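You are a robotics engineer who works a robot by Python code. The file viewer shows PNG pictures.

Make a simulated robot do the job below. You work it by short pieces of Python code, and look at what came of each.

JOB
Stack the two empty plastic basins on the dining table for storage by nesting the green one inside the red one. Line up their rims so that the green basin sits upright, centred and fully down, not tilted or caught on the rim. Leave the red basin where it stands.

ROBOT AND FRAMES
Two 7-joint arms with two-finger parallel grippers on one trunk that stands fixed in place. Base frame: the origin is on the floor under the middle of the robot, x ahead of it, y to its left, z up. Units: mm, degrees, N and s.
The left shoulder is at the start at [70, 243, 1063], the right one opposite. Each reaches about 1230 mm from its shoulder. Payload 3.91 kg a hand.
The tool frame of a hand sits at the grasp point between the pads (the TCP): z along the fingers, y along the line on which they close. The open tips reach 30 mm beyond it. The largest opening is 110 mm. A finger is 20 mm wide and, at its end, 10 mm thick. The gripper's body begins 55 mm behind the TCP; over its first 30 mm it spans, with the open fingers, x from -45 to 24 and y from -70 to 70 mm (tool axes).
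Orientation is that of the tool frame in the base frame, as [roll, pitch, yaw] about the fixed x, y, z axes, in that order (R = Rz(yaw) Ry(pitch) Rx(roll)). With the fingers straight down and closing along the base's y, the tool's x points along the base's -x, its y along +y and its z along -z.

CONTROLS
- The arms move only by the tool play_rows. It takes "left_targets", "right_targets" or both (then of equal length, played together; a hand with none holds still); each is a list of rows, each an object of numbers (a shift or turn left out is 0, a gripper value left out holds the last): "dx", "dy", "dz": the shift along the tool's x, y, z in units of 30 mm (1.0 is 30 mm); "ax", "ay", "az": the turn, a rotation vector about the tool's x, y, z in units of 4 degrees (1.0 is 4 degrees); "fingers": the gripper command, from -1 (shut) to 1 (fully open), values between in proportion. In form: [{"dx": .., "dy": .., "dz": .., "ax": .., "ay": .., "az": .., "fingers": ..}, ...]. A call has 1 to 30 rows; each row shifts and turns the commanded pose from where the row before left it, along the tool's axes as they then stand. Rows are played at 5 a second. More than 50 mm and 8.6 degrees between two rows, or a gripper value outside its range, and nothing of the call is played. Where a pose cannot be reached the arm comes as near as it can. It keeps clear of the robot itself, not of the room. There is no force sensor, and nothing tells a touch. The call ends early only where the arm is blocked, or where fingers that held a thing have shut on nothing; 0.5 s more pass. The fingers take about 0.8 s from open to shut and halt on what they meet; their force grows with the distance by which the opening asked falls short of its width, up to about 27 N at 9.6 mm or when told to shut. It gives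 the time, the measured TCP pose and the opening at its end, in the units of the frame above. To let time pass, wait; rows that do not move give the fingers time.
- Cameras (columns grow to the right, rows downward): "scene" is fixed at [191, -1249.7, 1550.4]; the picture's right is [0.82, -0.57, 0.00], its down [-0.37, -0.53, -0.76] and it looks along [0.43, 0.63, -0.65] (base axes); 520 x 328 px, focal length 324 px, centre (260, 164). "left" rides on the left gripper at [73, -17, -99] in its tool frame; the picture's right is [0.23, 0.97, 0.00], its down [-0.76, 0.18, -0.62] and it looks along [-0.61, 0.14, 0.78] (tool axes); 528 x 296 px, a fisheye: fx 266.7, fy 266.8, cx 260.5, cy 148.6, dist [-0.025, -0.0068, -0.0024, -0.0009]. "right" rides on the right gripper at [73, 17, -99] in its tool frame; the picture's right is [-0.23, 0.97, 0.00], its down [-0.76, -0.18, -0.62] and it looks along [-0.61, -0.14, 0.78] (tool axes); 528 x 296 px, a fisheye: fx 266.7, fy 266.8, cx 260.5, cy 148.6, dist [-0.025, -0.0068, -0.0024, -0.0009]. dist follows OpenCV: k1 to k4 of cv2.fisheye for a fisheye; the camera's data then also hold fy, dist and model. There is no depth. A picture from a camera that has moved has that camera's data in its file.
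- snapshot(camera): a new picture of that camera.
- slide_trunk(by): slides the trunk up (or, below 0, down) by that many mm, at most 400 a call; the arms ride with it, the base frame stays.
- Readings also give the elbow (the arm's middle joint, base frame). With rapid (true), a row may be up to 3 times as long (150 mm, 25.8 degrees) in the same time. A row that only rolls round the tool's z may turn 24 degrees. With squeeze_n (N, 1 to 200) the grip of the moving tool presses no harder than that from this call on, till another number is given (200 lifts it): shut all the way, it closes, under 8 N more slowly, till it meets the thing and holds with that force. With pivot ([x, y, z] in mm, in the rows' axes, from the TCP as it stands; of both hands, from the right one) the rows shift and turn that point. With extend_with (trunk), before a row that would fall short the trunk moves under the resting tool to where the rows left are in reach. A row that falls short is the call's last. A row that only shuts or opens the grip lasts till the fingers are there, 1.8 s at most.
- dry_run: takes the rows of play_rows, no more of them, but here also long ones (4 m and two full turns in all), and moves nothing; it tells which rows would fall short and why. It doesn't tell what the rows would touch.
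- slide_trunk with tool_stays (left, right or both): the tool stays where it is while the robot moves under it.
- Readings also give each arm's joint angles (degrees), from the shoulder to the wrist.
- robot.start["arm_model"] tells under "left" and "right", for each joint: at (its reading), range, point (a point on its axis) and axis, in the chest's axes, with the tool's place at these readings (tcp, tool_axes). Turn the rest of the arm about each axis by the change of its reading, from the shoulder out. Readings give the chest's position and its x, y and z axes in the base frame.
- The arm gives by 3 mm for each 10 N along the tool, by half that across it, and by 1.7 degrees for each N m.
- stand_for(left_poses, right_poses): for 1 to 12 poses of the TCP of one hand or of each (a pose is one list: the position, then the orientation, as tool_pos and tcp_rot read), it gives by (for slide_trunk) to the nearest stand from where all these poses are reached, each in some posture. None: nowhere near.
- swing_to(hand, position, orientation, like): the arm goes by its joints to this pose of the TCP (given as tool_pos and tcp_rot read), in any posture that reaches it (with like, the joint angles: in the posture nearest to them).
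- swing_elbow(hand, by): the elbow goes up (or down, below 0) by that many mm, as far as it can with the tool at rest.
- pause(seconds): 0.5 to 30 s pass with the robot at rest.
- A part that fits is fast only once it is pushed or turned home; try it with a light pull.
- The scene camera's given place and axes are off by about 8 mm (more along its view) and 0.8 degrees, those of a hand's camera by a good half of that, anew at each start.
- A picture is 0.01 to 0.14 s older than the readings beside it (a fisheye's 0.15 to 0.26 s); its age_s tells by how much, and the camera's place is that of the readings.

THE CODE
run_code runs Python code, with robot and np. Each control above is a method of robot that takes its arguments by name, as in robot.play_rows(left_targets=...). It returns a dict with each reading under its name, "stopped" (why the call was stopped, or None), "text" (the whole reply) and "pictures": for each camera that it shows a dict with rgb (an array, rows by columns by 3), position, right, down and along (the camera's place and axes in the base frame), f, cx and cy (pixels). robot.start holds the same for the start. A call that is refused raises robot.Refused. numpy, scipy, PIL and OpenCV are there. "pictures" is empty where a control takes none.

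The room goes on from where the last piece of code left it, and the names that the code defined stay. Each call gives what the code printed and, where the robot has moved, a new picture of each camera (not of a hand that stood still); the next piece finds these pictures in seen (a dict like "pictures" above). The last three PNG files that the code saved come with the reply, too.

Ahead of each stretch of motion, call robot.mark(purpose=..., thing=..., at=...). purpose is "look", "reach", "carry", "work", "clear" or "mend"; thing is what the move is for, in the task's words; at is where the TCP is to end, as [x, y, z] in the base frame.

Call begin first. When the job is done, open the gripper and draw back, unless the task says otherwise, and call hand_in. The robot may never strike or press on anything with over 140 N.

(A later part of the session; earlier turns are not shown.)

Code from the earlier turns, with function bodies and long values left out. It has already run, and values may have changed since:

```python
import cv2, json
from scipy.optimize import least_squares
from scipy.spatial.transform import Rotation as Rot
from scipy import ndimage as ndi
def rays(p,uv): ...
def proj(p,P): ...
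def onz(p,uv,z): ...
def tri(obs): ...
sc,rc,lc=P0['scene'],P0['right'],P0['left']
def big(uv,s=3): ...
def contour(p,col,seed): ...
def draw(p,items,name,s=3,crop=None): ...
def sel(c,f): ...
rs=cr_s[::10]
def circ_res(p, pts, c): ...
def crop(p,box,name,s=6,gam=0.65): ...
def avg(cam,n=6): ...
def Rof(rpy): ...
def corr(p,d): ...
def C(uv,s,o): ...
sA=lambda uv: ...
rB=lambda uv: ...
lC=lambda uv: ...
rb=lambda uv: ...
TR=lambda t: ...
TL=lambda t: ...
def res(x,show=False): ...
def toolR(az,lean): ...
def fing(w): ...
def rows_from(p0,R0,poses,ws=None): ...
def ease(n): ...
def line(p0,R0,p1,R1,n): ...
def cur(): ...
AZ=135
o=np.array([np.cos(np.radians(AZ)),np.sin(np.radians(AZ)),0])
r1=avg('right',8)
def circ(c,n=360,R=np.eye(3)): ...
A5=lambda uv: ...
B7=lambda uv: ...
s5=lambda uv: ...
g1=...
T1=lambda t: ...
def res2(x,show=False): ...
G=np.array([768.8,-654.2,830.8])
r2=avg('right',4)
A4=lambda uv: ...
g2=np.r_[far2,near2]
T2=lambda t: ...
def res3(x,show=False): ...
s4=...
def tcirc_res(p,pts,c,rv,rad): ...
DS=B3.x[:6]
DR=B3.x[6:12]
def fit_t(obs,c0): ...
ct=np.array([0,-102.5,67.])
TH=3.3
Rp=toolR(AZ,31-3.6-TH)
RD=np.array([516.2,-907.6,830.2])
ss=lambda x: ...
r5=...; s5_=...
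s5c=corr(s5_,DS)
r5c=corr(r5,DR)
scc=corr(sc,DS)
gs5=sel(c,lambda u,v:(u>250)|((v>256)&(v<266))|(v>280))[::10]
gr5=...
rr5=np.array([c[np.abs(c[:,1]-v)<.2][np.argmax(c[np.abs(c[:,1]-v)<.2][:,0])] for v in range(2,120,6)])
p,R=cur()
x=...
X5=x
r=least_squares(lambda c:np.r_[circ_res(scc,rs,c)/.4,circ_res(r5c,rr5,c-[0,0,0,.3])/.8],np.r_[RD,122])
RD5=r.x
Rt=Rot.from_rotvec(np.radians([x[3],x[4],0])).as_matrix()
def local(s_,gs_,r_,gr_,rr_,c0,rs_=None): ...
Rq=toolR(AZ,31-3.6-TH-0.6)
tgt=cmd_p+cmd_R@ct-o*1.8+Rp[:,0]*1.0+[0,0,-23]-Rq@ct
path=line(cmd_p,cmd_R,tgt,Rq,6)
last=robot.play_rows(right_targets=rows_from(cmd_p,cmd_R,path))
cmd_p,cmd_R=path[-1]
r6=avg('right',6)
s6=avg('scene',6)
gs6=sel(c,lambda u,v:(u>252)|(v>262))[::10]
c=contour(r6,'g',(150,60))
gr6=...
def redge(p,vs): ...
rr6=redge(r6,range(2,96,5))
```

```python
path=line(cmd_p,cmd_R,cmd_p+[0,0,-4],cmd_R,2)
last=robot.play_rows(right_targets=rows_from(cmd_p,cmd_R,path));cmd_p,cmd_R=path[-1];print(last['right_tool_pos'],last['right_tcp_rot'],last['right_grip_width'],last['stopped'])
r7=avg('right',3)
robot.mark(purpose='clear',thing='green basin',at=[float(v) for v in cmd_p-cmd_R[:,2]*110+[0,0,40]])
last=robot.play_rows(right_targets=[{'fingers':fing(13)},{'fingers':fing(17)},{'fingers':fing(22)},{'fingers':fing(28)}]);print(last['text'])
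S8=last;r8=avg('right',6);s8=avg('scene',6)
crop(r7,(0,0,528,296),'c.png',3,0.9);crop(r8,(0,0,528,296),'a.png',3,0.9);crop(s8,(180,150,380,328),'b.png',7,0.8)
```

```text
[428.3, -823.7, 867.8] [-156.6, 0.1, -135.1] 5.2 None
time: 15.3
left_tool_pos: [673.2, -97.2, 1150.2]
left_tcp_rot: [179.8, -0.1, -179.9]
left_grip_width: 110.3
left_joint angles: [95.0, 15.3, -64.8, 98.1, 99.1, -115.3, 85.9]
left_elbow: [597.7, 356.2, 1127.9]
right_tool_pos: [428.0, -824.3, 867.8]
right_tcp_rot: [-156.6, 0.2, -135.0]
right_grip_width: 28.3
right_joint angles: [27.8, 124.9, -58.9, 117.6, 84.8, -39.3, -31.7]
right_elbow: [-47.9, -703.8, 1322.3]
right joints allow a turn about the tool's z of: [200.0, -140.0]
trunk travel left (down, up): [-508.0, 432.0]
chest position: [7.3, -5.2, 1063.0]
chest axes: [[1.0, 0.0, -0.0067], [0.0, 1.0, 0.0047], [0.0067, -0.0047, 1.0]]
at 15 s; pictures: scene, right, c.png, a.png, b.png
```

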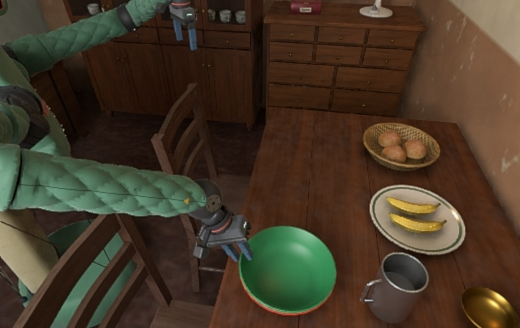

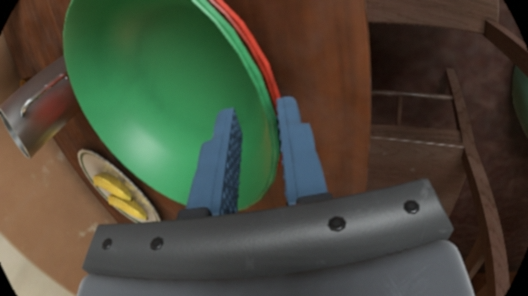

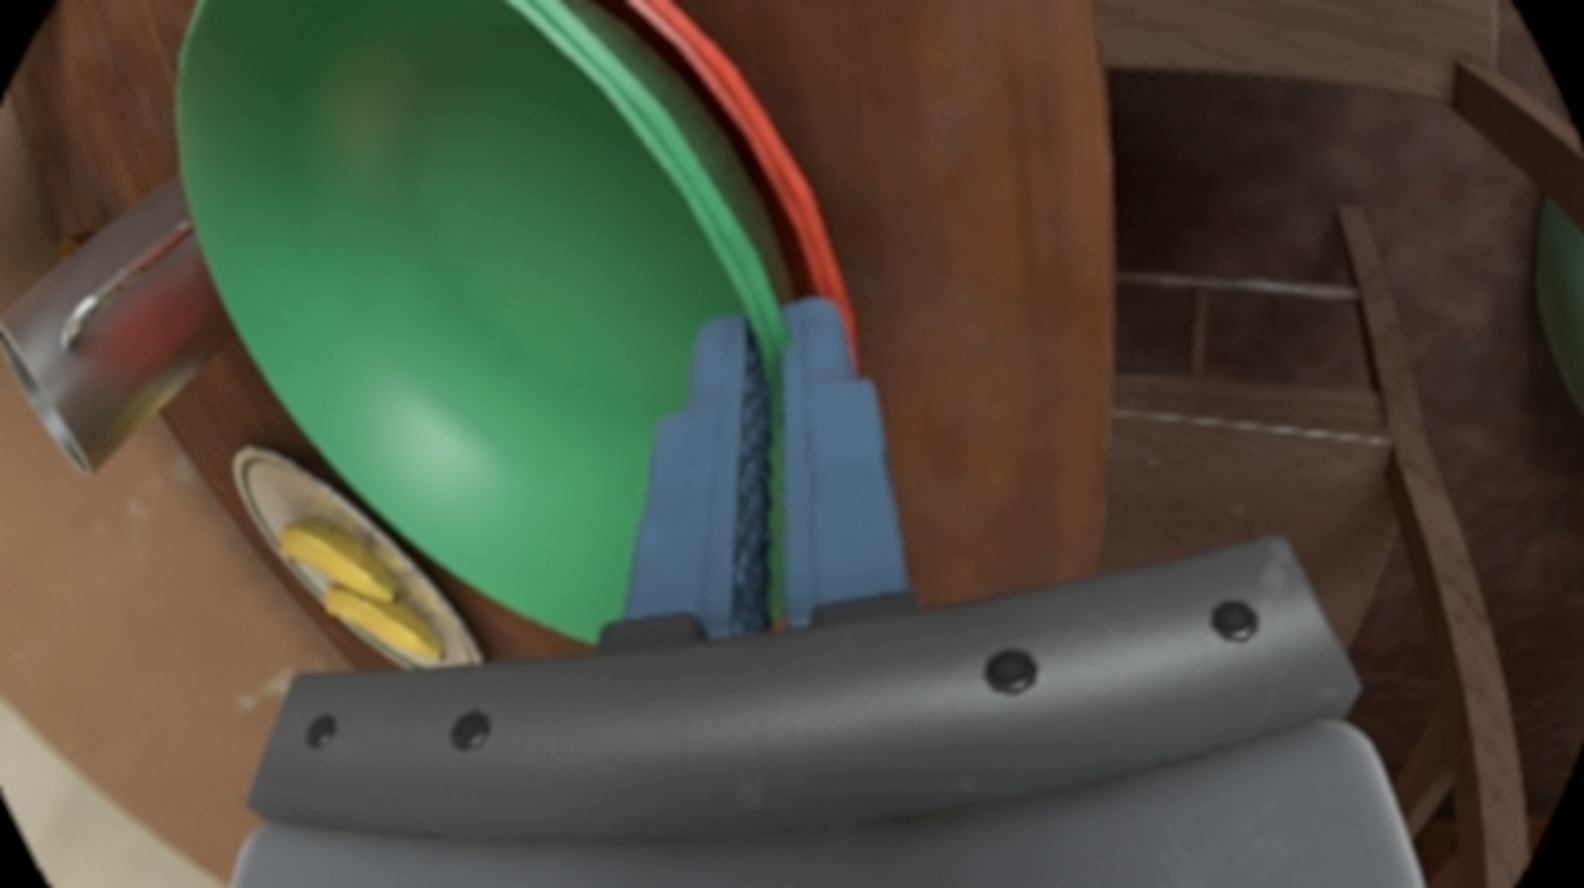

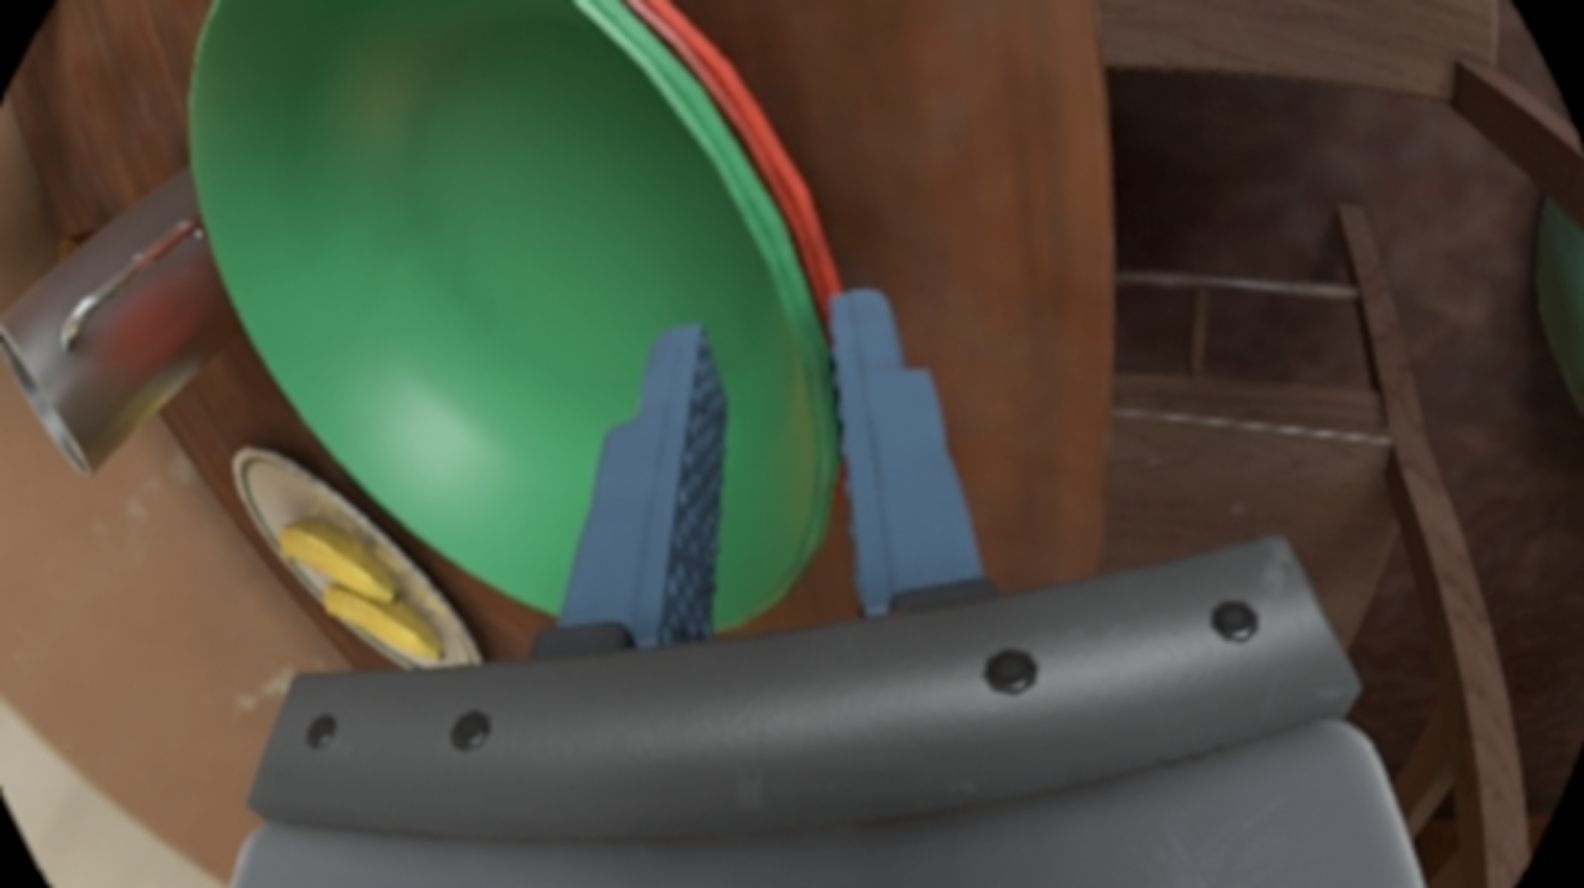

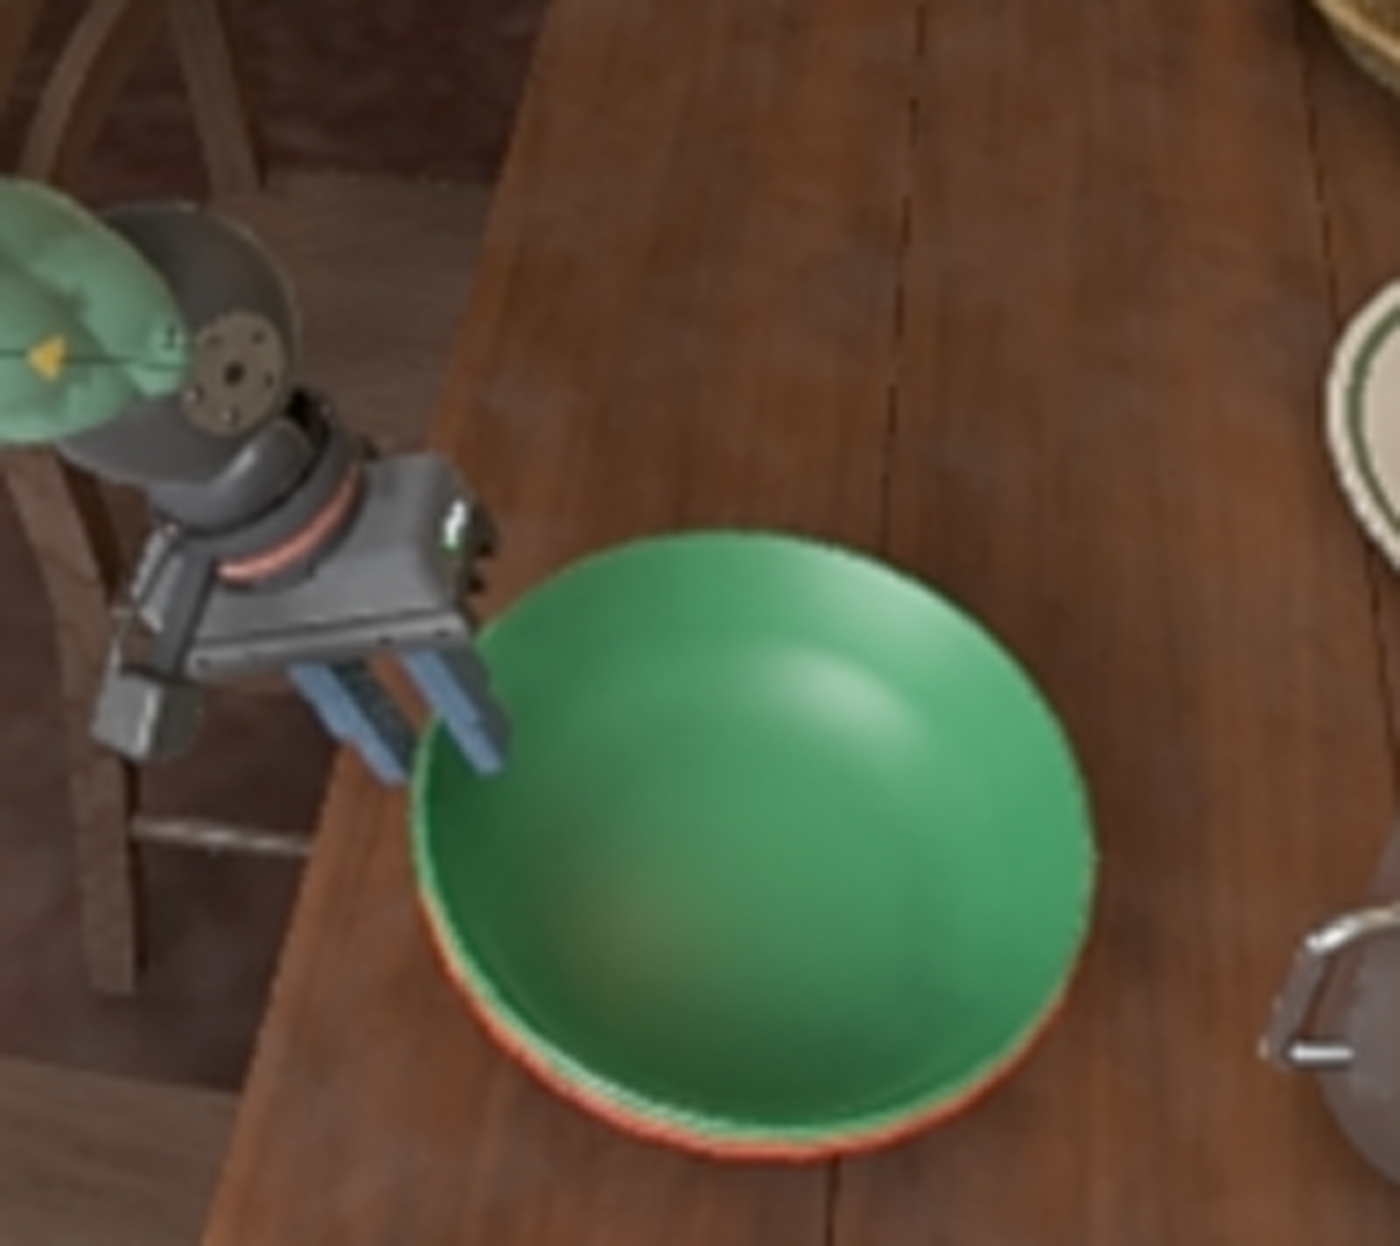

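```python
c=contour(s8,'g',(290,260)); gs8=sel(c,lambda u,v:((u>252)|(v>260))&(v<284))[::8]
c=contour(r8,'g',(150,60))
gr8=np.r_[sel(c,lambda u,v:(u<182)&(v>2)&((u<100)|(v>100)))[::40],sel(c,lambda u,v:((u>200)&(v>2)&(v<105))|((u>245)&(v>160)))[::40]]
rr8=redge(r8,range(2,92,5))
L8=local(s8,gs8,r8,gr8,rr8,RD+[0,0,10])
x=L8;rq=corr(corr(r8,DR),x[8:14]);Rt=Rot.from_rotvec(np.radians([x[3],x[4],0])).as_matrix()
print('hand only',fit_t([(corr(r8,DR),gr8,121.7,.7)],RD+[0,0,10]))
draw(r8,[(proj(rq,circ(np.r_[x[:3],121.7],R=Rt)),(255,255,0)),(proj(rq,circ(np.r_[x[5:8],121.7])),(0,255,255)),(gr8,(255,0,255))],'a.png',4,(30,0,400,260))
```

```text
green [ 521.4 -901.7  833.6    0.1    2. ] red [ 514.9 -908.9  833.2] cam [ 0.5 -1.8 13.3  0.4 -0.2 -0.5 -0.3  0.4] rms 7.78
green-red radial,tangent,up [ 0.5 -9.7  0.3] sd [0.5 1.4 1.9] tilt about x, radial [-1.5  1.3]
hand only (array([ 512.2717239 , -900.68625739,  844.19279536,    0.8848532 ,    2.16123836]), np.float64(16.443356677515748))
at 15 s; pictures: a.png
```

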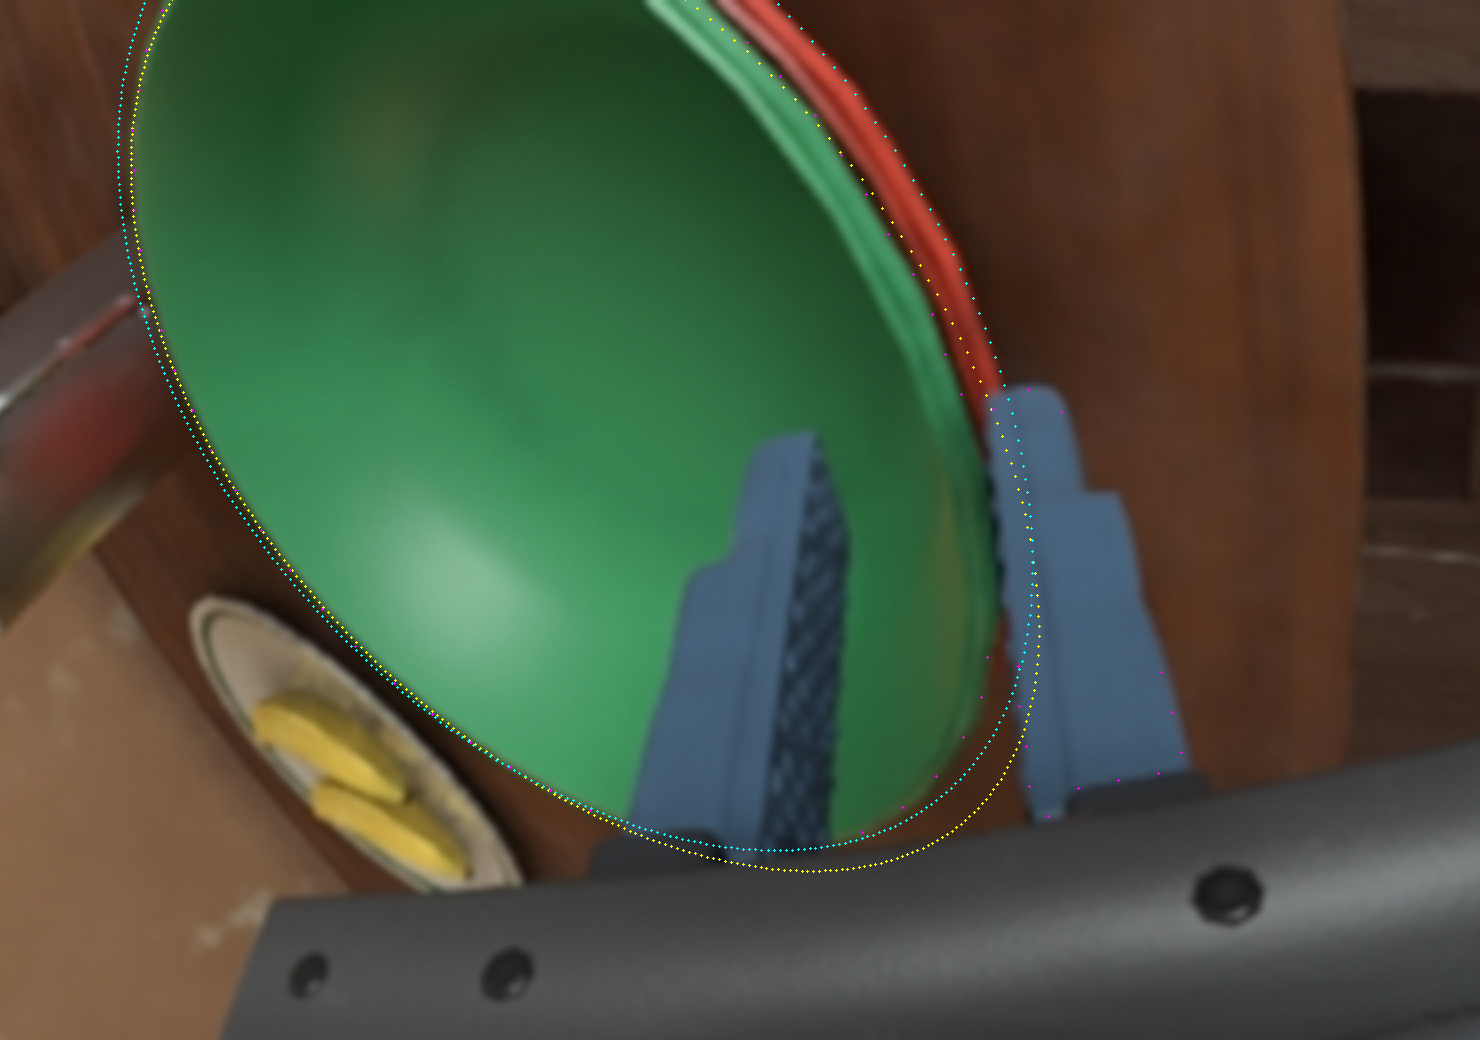

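```python
gr8=np.r_[sel(c,lambda u,v:(u<182)&(v>2)&((u<100)|(v>100)))[::40],A4([(697,3),(768,68),(820,132),(866,192),(922,300),(963,402),(1000,600),(987,690),(965,745),(915,800),(860,835)])]
L8=local(s8,gs8,r8,gr8,rr8,RD+[0,0,10])
x=L8;rq=corr(corr(r8,DR),x[8:14]);Rt=Rot.from_rotvec(np.radians([x[3],x[4],0])).as_matrix()
print('hand only',fit_t([(corr(r8,DR),gr8,121.7,.7)],RD+[0,0,10]))
print('reference, green level on table, hand only',fit_t([(corr(r2,DR),g2,121.7,.7)],G),fit_t([(corr(r1,DR),g1,121.7,.7)],G))
draw(r8,[(proj(rq,circ(np.r_[x[:3],121.7],R=Rt)),(255,255,0)),(proj(rq,circ(np.r_[x[5:8],121.7])),(0,255,255)),(gr8,(255,0,255))],'a.png',4,(30,0,400,260))
```

```text
green [ 517.9 -906.   838.5    1.4    0.8] red [ 516.1 -907.6  830.4] cam [ 0.6  3.3  2.7  0.3  0.5 -0.4  0.2 -0.7] rms 0.4
green-red radial,tangent,up [-0.2 -2.4  8. ] sd [0.5 1.1 1.7] tilt about x, radial [-1.5 -0.4]
hand only (array([ 514.93014769, -909.95818655,  839.56155969,    1.60124888,    0.31480863]), np.float64(0.5063524302387988))
reference, green level on table, hand only (array([ 770.47931699, -653.93619284,  828.99564899,    0.48805515,   -0.37704542]), np.float64(0.6523236318024553)) (array([ 768.4684395 , -653.90270465,  831.01502162,    0.10975385,   -0.03098398]), np.float64(0.6149428702922598))
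at 15 s; pictures: a.png
```

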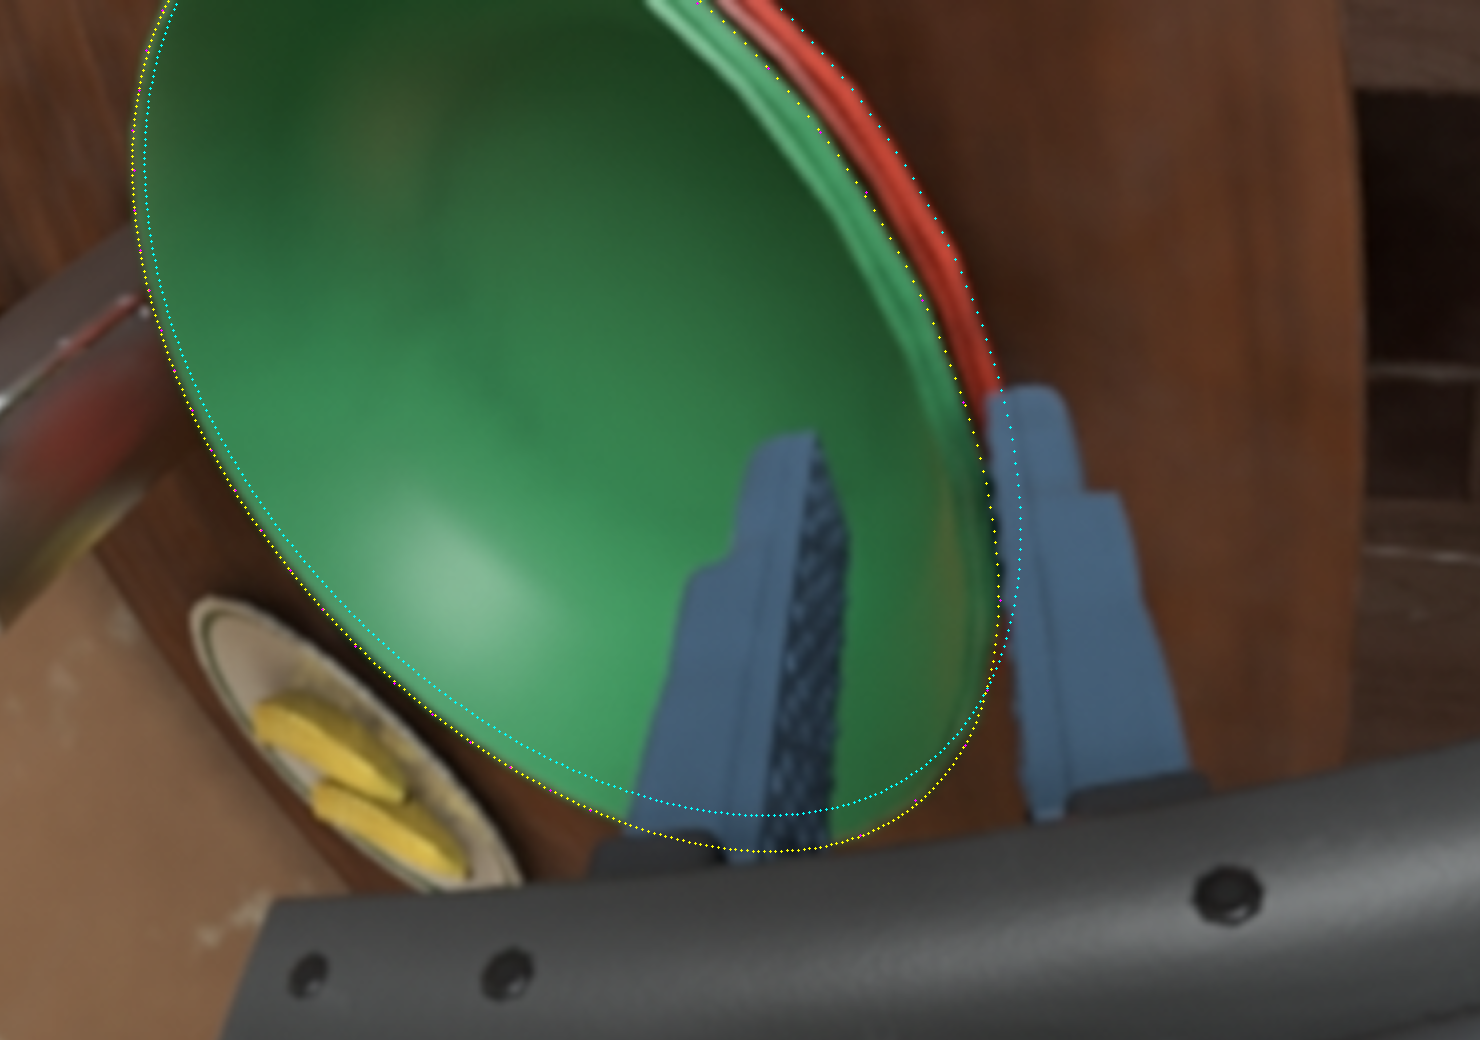

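```python
last=robot.play_rows(right_targets=[{'fingers':fing(36)},{'fingers':fing(48)}]);print(last['right_tool_pos'],last['right_tcp_rot'],last['right_grip_width'],last['stopped'])
S9=last;r9=avg('right',8);s9=avg('scene',8)
draw(r9,[(gr8,(255,0,255)),(rr8,(0,255,255))],'a.png',4,(30,0,400,260));crop(s9,(180,150,380,328),'b.png',7,0.8)
```

```text
[430.0, -824.4, 867.9] [-156.7, 0.2, -135.0] 48.3 None
at 16 s; pictures: scene, right, a.png, b.png
```

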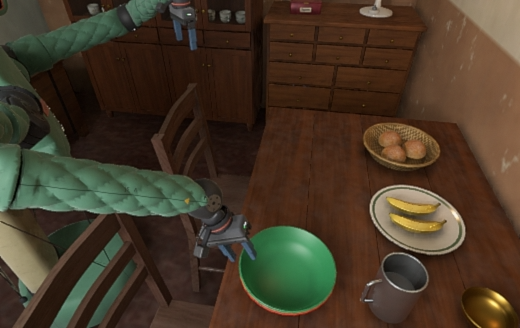

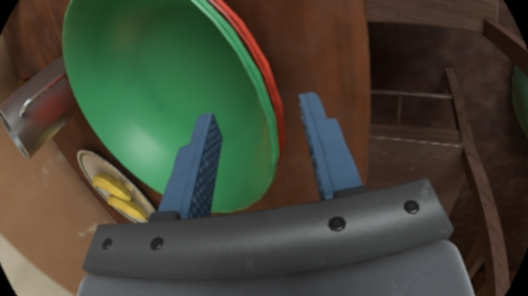

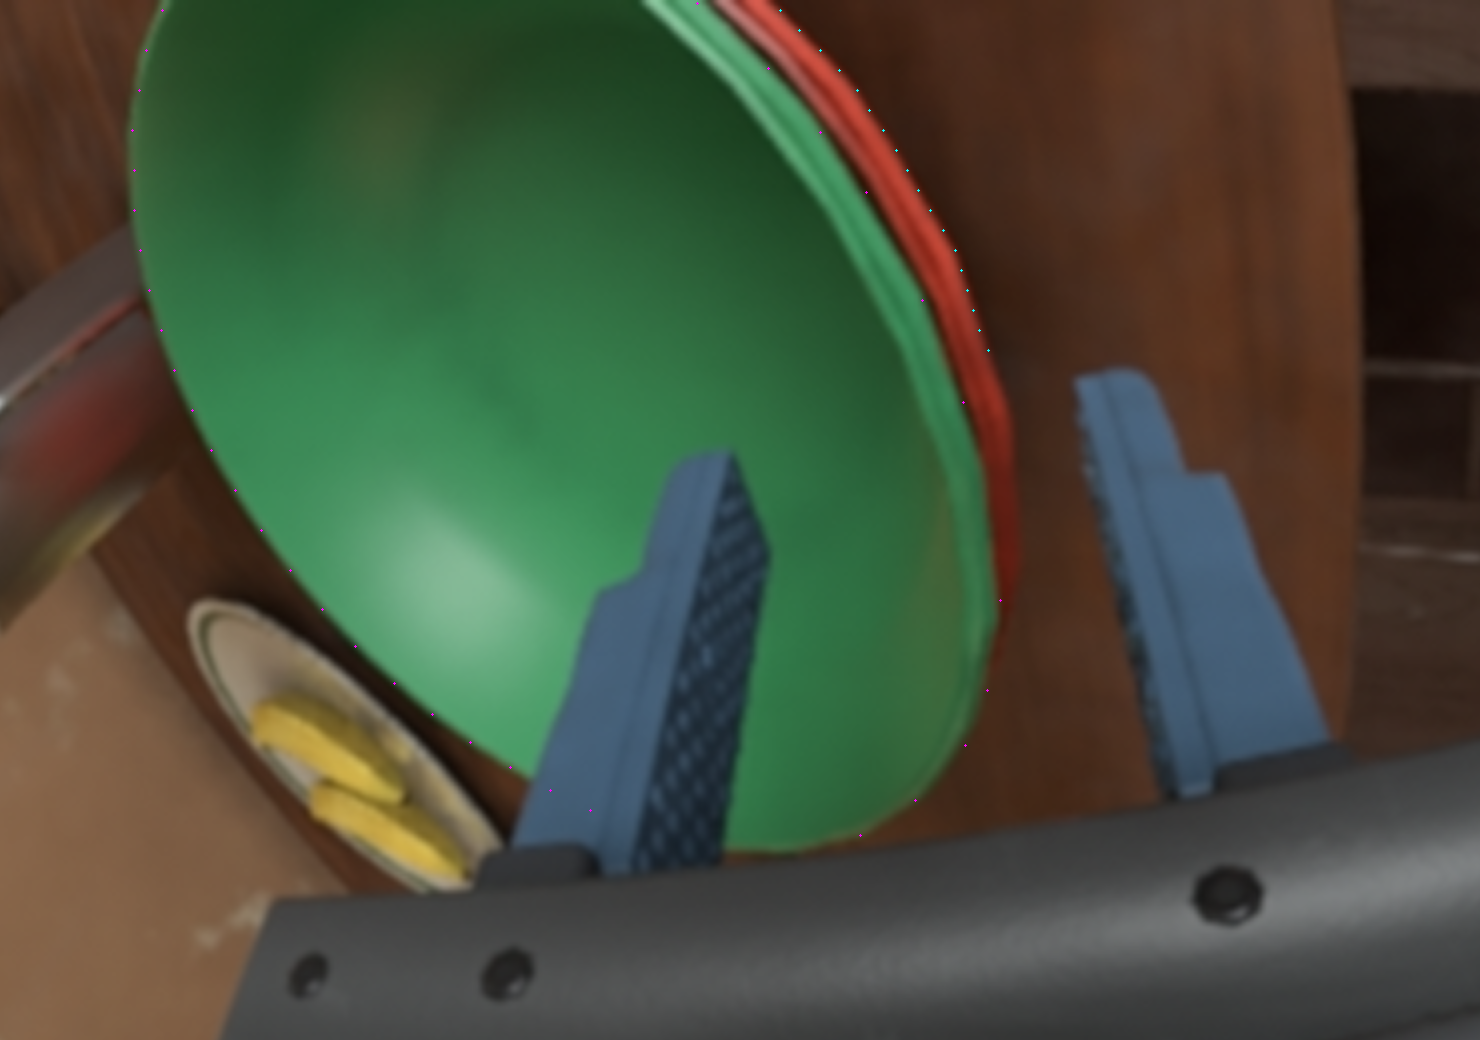

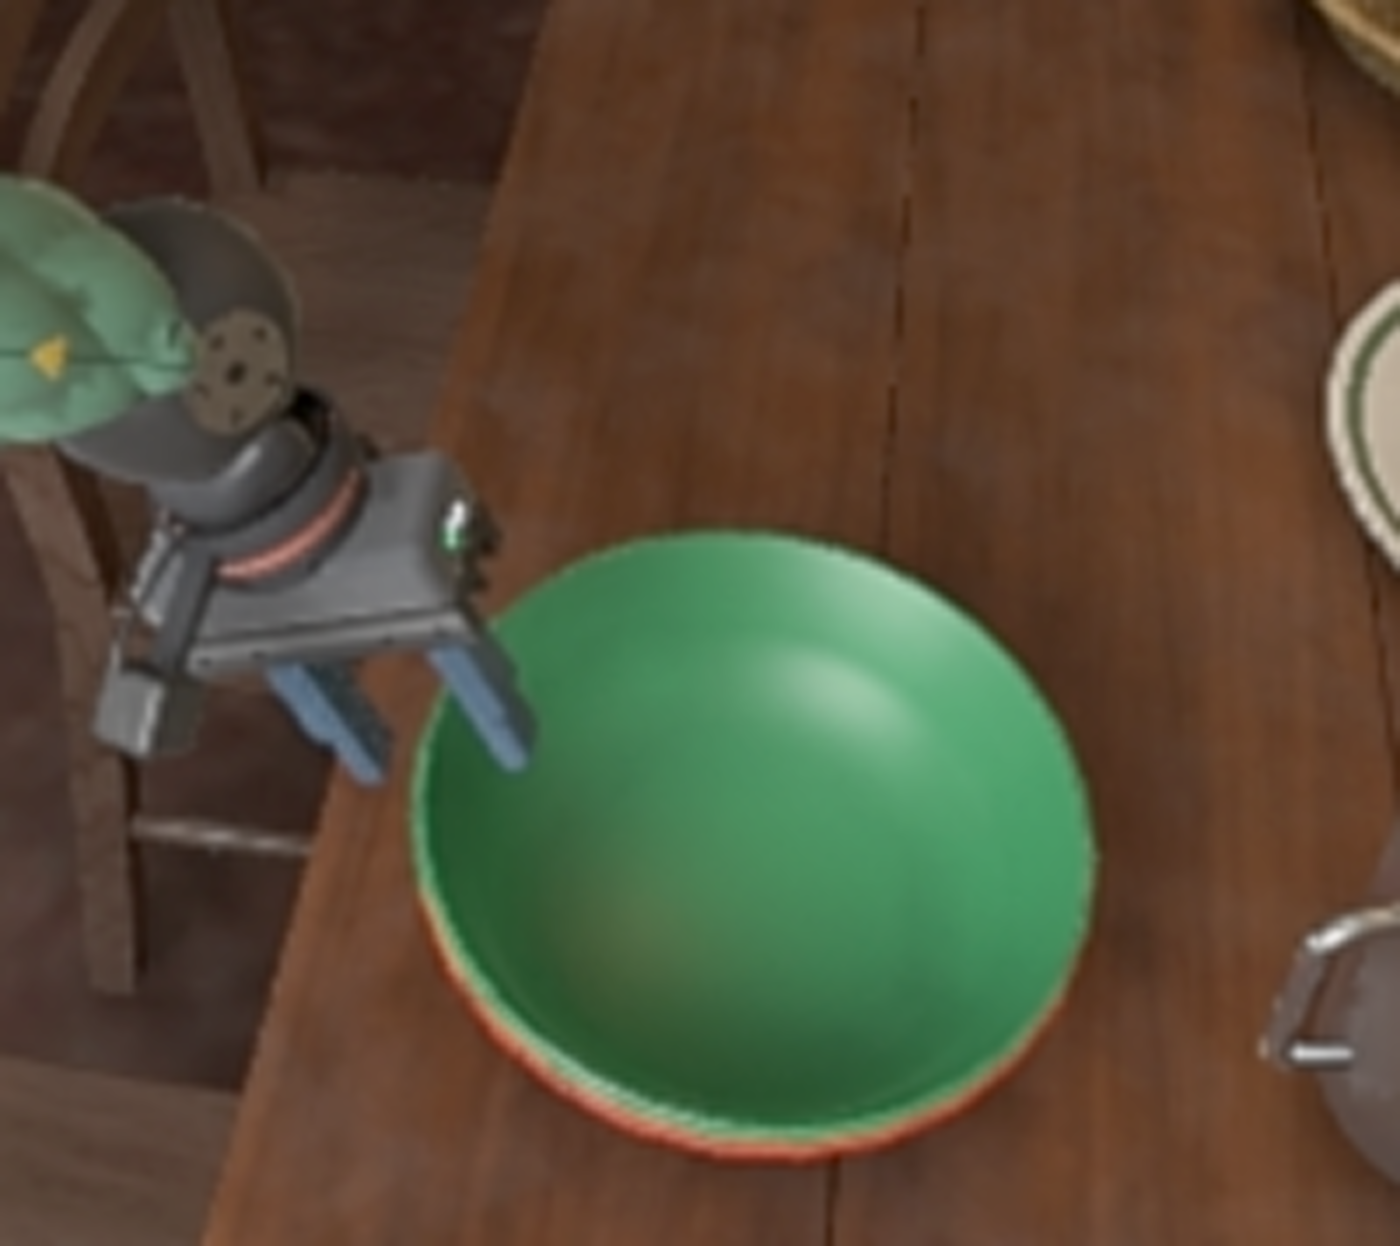

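```python
def edges(p,c,Rt,rad,mode,ok,n=240,w=3.0):
    P=circ(np.r_[c,rad],n,Rt);q=proj(p,P);t=np.roll(q,-1,0)-np.roll(q,1,0);t/=np.linalg.norm(t,axis=1)[:,None]
    nn=np.c_[t[:,1],-t[:,0]];nn*=np.sign(np.sum((q-q.mean(0))*nn,1))[:,None]
    im=p['rgb'].astype(float);ch={'g':im[...,1],'r':im[...,0]}[mode]
    s=np.arange(-w,w+.01,.1);out=[]
    for a,b,tt in zip(q,nn,t):
        if not(4<a[0]<im.shape[1]-4 and 4<a[1]<im.shape[0]-4) or not ok(*a): continue
        pr=np.mean([ndi.map_coordinates(ch,[a[1]+b[1]*s+k*tt[1],a[0]+b[0]*s+k*tt[0]],order=1) for k in(-1,0,1)],0)
        d=-ndi.gaussian_filter1d(pr,6,order=1,mode='nearest');i=np.argmax(d)
        if 3<i<len(s)-4 and d[i]>0.5: out.append(a+b*s[i])
    return np.array(out)
def RT(x): return Rot.from_rotvec(np.radians([x[3],x[4],0])).as_matrix()
A2=np.array([Rp[:2,0],o[:2]])
res_={}
for nm,p_,pts,c0,ok in [('r1',r1,g1,G,lambda u,v:not(170<u<226 and v>110) and not(u>185 and v<112)),('r2',r2,g2,G,lambda u,v:not(172<u<250 and v>150) and not(u>170 and v<150)),('r9',r9,gr8,RD+[0,0,10],lambda u,v:not(156<u<218 and v>110))]:
    pc=corr(p_,DR);x,_=fit_t([(pc,pts,121.7,.7)],c0)
    e_=edges(pc,x[:3],RT(x),121.7,'g',ok)
    e2=edges(pc,x[:3],RT(x),121.7,'g',lambda u,v:u>170 and v<90) if nm!='r9' else np.zeros((0,2))
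    e_=np.r_[e_,e2]
    x,sdv=fit_t([(pc,e_,121.7,.5)],c0);res_[nm]=(x,e_);print(nm,len(e_),x.round(1),round(sdv,2),'tilt x/radial',(A2@x[3:5]).round(2))
gr9=res_['r9'][1]
rq=corr(corr(r8,DR),L8[8:14]);rq['rgb']=r9['rgb']
rr9=edges(rq,L8[5:8],np.eye(3),121.7,'r',lambda u,v:u>200 and v<150)
s4c=corr(s4,DS);s9c=corr(s9,DS)
rs4=edges(s4c,RD,np.eye(3),122,'r',lambda u,v:True,120)
gs9=edges(s9c,L8[:3],RT(L8),121.3,'g',lambda u,v:not(u<254 and v<254),120)
print('scene only red',fit_t([(s4c,rs4,121.7,.3)],RD),'green',fit_t([(s9c,gs9,121.7,.3)],RD))
L9=local(s9,gs9,r9,gr9[::3],rr9,RD+[0,0,10],rs4)
x=res_['r9'][0];p,R=cur()
print('green near outer rim in tool',R.T@(x[:3]+RT(x)@o*121.7-p),x[:3]+RT(x)@o*121.7)
# near gap: red arc, concentric with green
r9c=corr(r9,DR)
for off in(-1,0,1):
    r=least_squares(lambda z:circ_res(r9c,rr9,np.r_[x[:2]-o[:2]*off,z[0],121.7]),[830]);print(off,'red z',r.x.round(1),np.std(r.fun).round(2))
draw(r9,[(gr9,(255,0,255)),(rr9,(0,255,255))],'a.png',4,(30,0,400,260))
draw(s9,[(gs9,(255,0,255)),(rs4,(0,255,255))],'b.png',9,(225,210,350,328))
```

```text
r1 135 [ 769.  -655.   831.    -0.2   -0.3] 1.01 tilt x/radial [ 0.38 -0.06]
r2 118 [ 771.  -654.9  828.3   -0.3   -0.3] 1.03 tilt x/radial [ 0.39 -0.02]
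r9 162 [ 514.7 -911.   837.7    2.     0.6] 0.57 tilt x/radial [-1.87 -0.96]
scene only red (array([ 517.67536282, -906.18701784,  826.87583589,    0.33510728,    0.01199542]), np.float64(0.3291627935609929)) green (array([ 516.26803256, -907.1677096 ,  836.49858213,    2.99874031,    0.47774012]), np.float64(0.5594409272618305))
green [ 516.1 -907.3  837.4    2.8    1. ] red [ 516.2 -907.6  829.8] cam [-0.5  3.   1.  -0.1  0.7  0.3 -0.6  0.2] rms 0.33
green-red radial,tangent,up [ 0.2 -0.1  7.7] sd [0.4 0.7 1.1] tilt about x, radial [-2.7 -1.2]
green near outer rim in tool [ 1.46730183 10.88144103 23.8766081 ] [ 428.63849693 -824.98406011  841.66154862]
-1 red z [830.7] 0.72
0 red z [828.9] 0.45
1 red z [827.] 0.36
at 16 s; pictures: a.png, b.png
```

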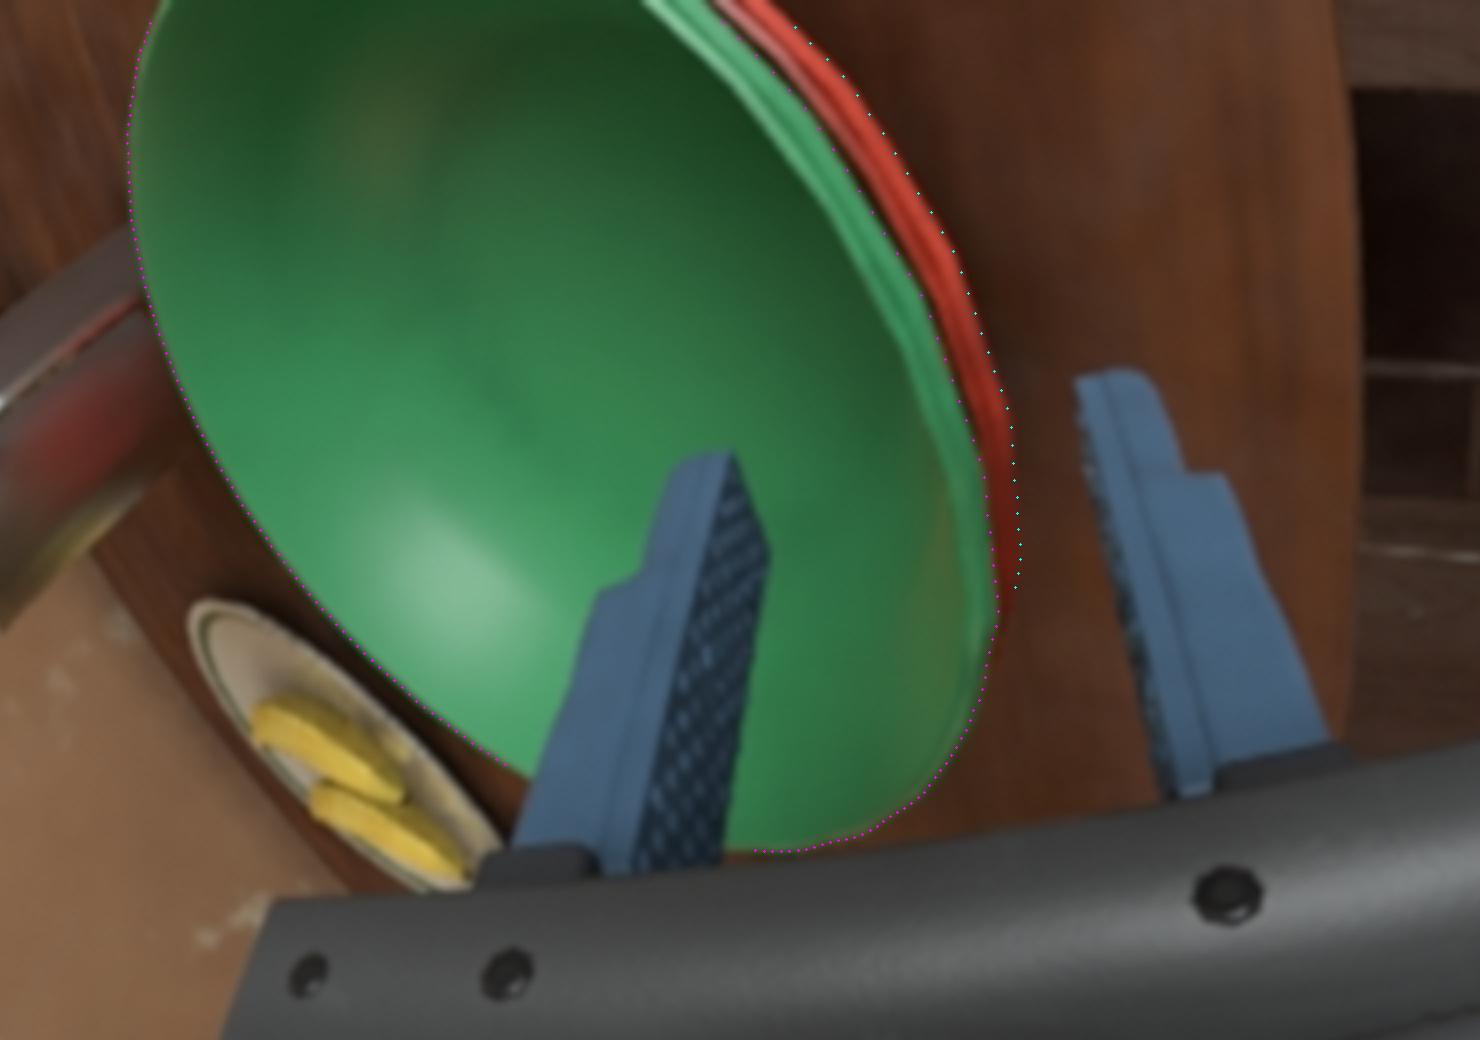

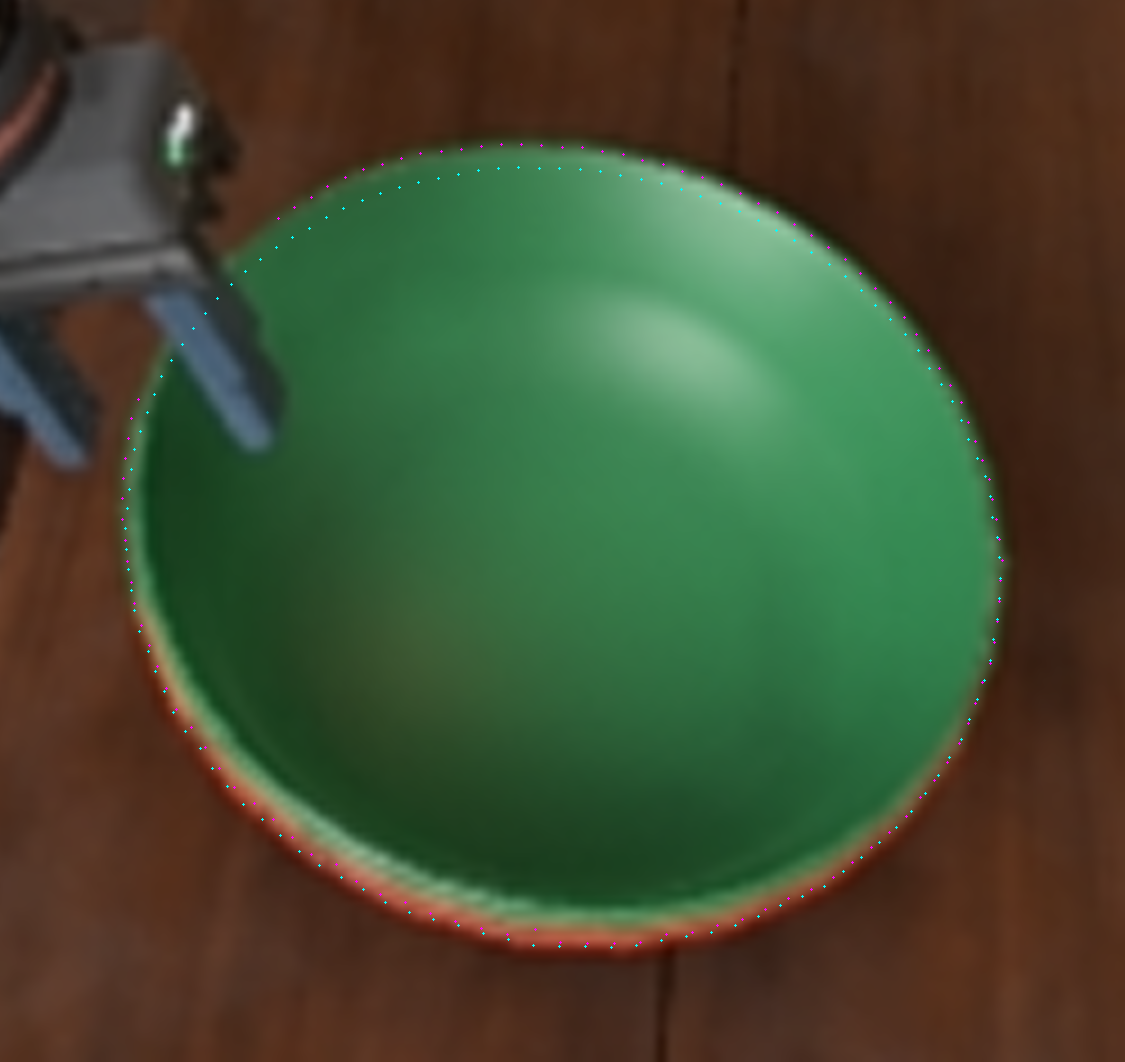

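```python
x=res_['r9'][0];p,R=cur()
AZ2=123;o2=np.array([np.cos(np.radians(AZ2)),np.sin(np.radians(AZ2)),0])
R2=toolR(AZ2,23.5)
top=x[:3]+RT(x)@o2*120.0+[0,0,1.5]
tip=np.array([0,-28.2,30])
touch=top-R2@tip; off=cmd_p-p
hover=touch-R2[:,2]*6
print(top,touch,hover,off)
n=5;path=line(cmd_p,cmd_R,hover+off,R2,n)
path=[(q+[0,0,4*np.sin(np.pi*(i+1)/n)],Q) for i,(q,Q) in enumerate(path)]
robot.mark(purpose='work',thing='green basin',at=[float(v) for v in touch+R2[:,2]*4.5])
last=robot.play_rows(right_targets=rows_from(cmd_p,cmd_R,path));cmd_p,cmd_R=path[-1];print(last['right_tool_pos'],last['right_tcp_rot'],last['right_grip_width'],last['stopped'])
S10=last;r10=avg('right',8);s10=avg('scene',8)
def hand_fit(p_,x0,ok,okr,name=None):
    pc=corr(p_,DR);x=x0
    for w in (6,3):
        e_=edges(pc,x[:3],RT(x),121.7,'g',ok,w=w);x,sdv=fit_t([(pc,e_,121.7,.5)],x[:3])
    z=np.array([x[2]-8.5])
    for w in (5,3):
        er=edges(pc,np.r_[x[:2],z],np.eye(3),121.7,'r',okr,w=w)
        r=least_squares(lambda z:circ_res(pc,er,np.r_[x[:2],z[0],121.7]),z,loss='soft_l1');z=r.x
    print('green',x.round(1),round(sdv,2),'red z',z.round(1),np.std(r.fun).round(2),'near gap',((x[:3]+RT(x)@o*121.7)[2]-z[0]).round(1))
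    if name: draw(p_,[(e_,(255,0,255)),(er,(0,255,255))],name,4,(0,0,370,260))
    return x,e_,er
x10,_,_=hand_fit(r10,x,lambda u,v:not(u>154 and v>106),lambda u,v:u>150 and v<106,'a.png')
p,R=cur();print('rim top in tool',R.T@(x10[:3]+RT(x10)@o2*119.5+[0,0,1.5]-p))
crop(s10,(180,150,380,328),'b.png',7,0.8)
```

```text
[ 449.33826272 -810.40331678  843.43813107] [ 428.73807214 -778.68180506  859.70520956] [ 427.43502629 -776.67529041  865.20757001] [ 1.40739976  0.17838667 -2.12875458]
[427.8, -775.3, 864.8] [-156.6, 0.2, -147.1] 48.3 None
green [ 515.9 -907.7  839.5    1.9    0.8] 0.43 red z [830.8] 0.31 near gap 12.7
rim top in tool [ -1.72178418 -28.54499344  33.68405895]
at 18 s; pictures: scene, right, a.png, b.png
```

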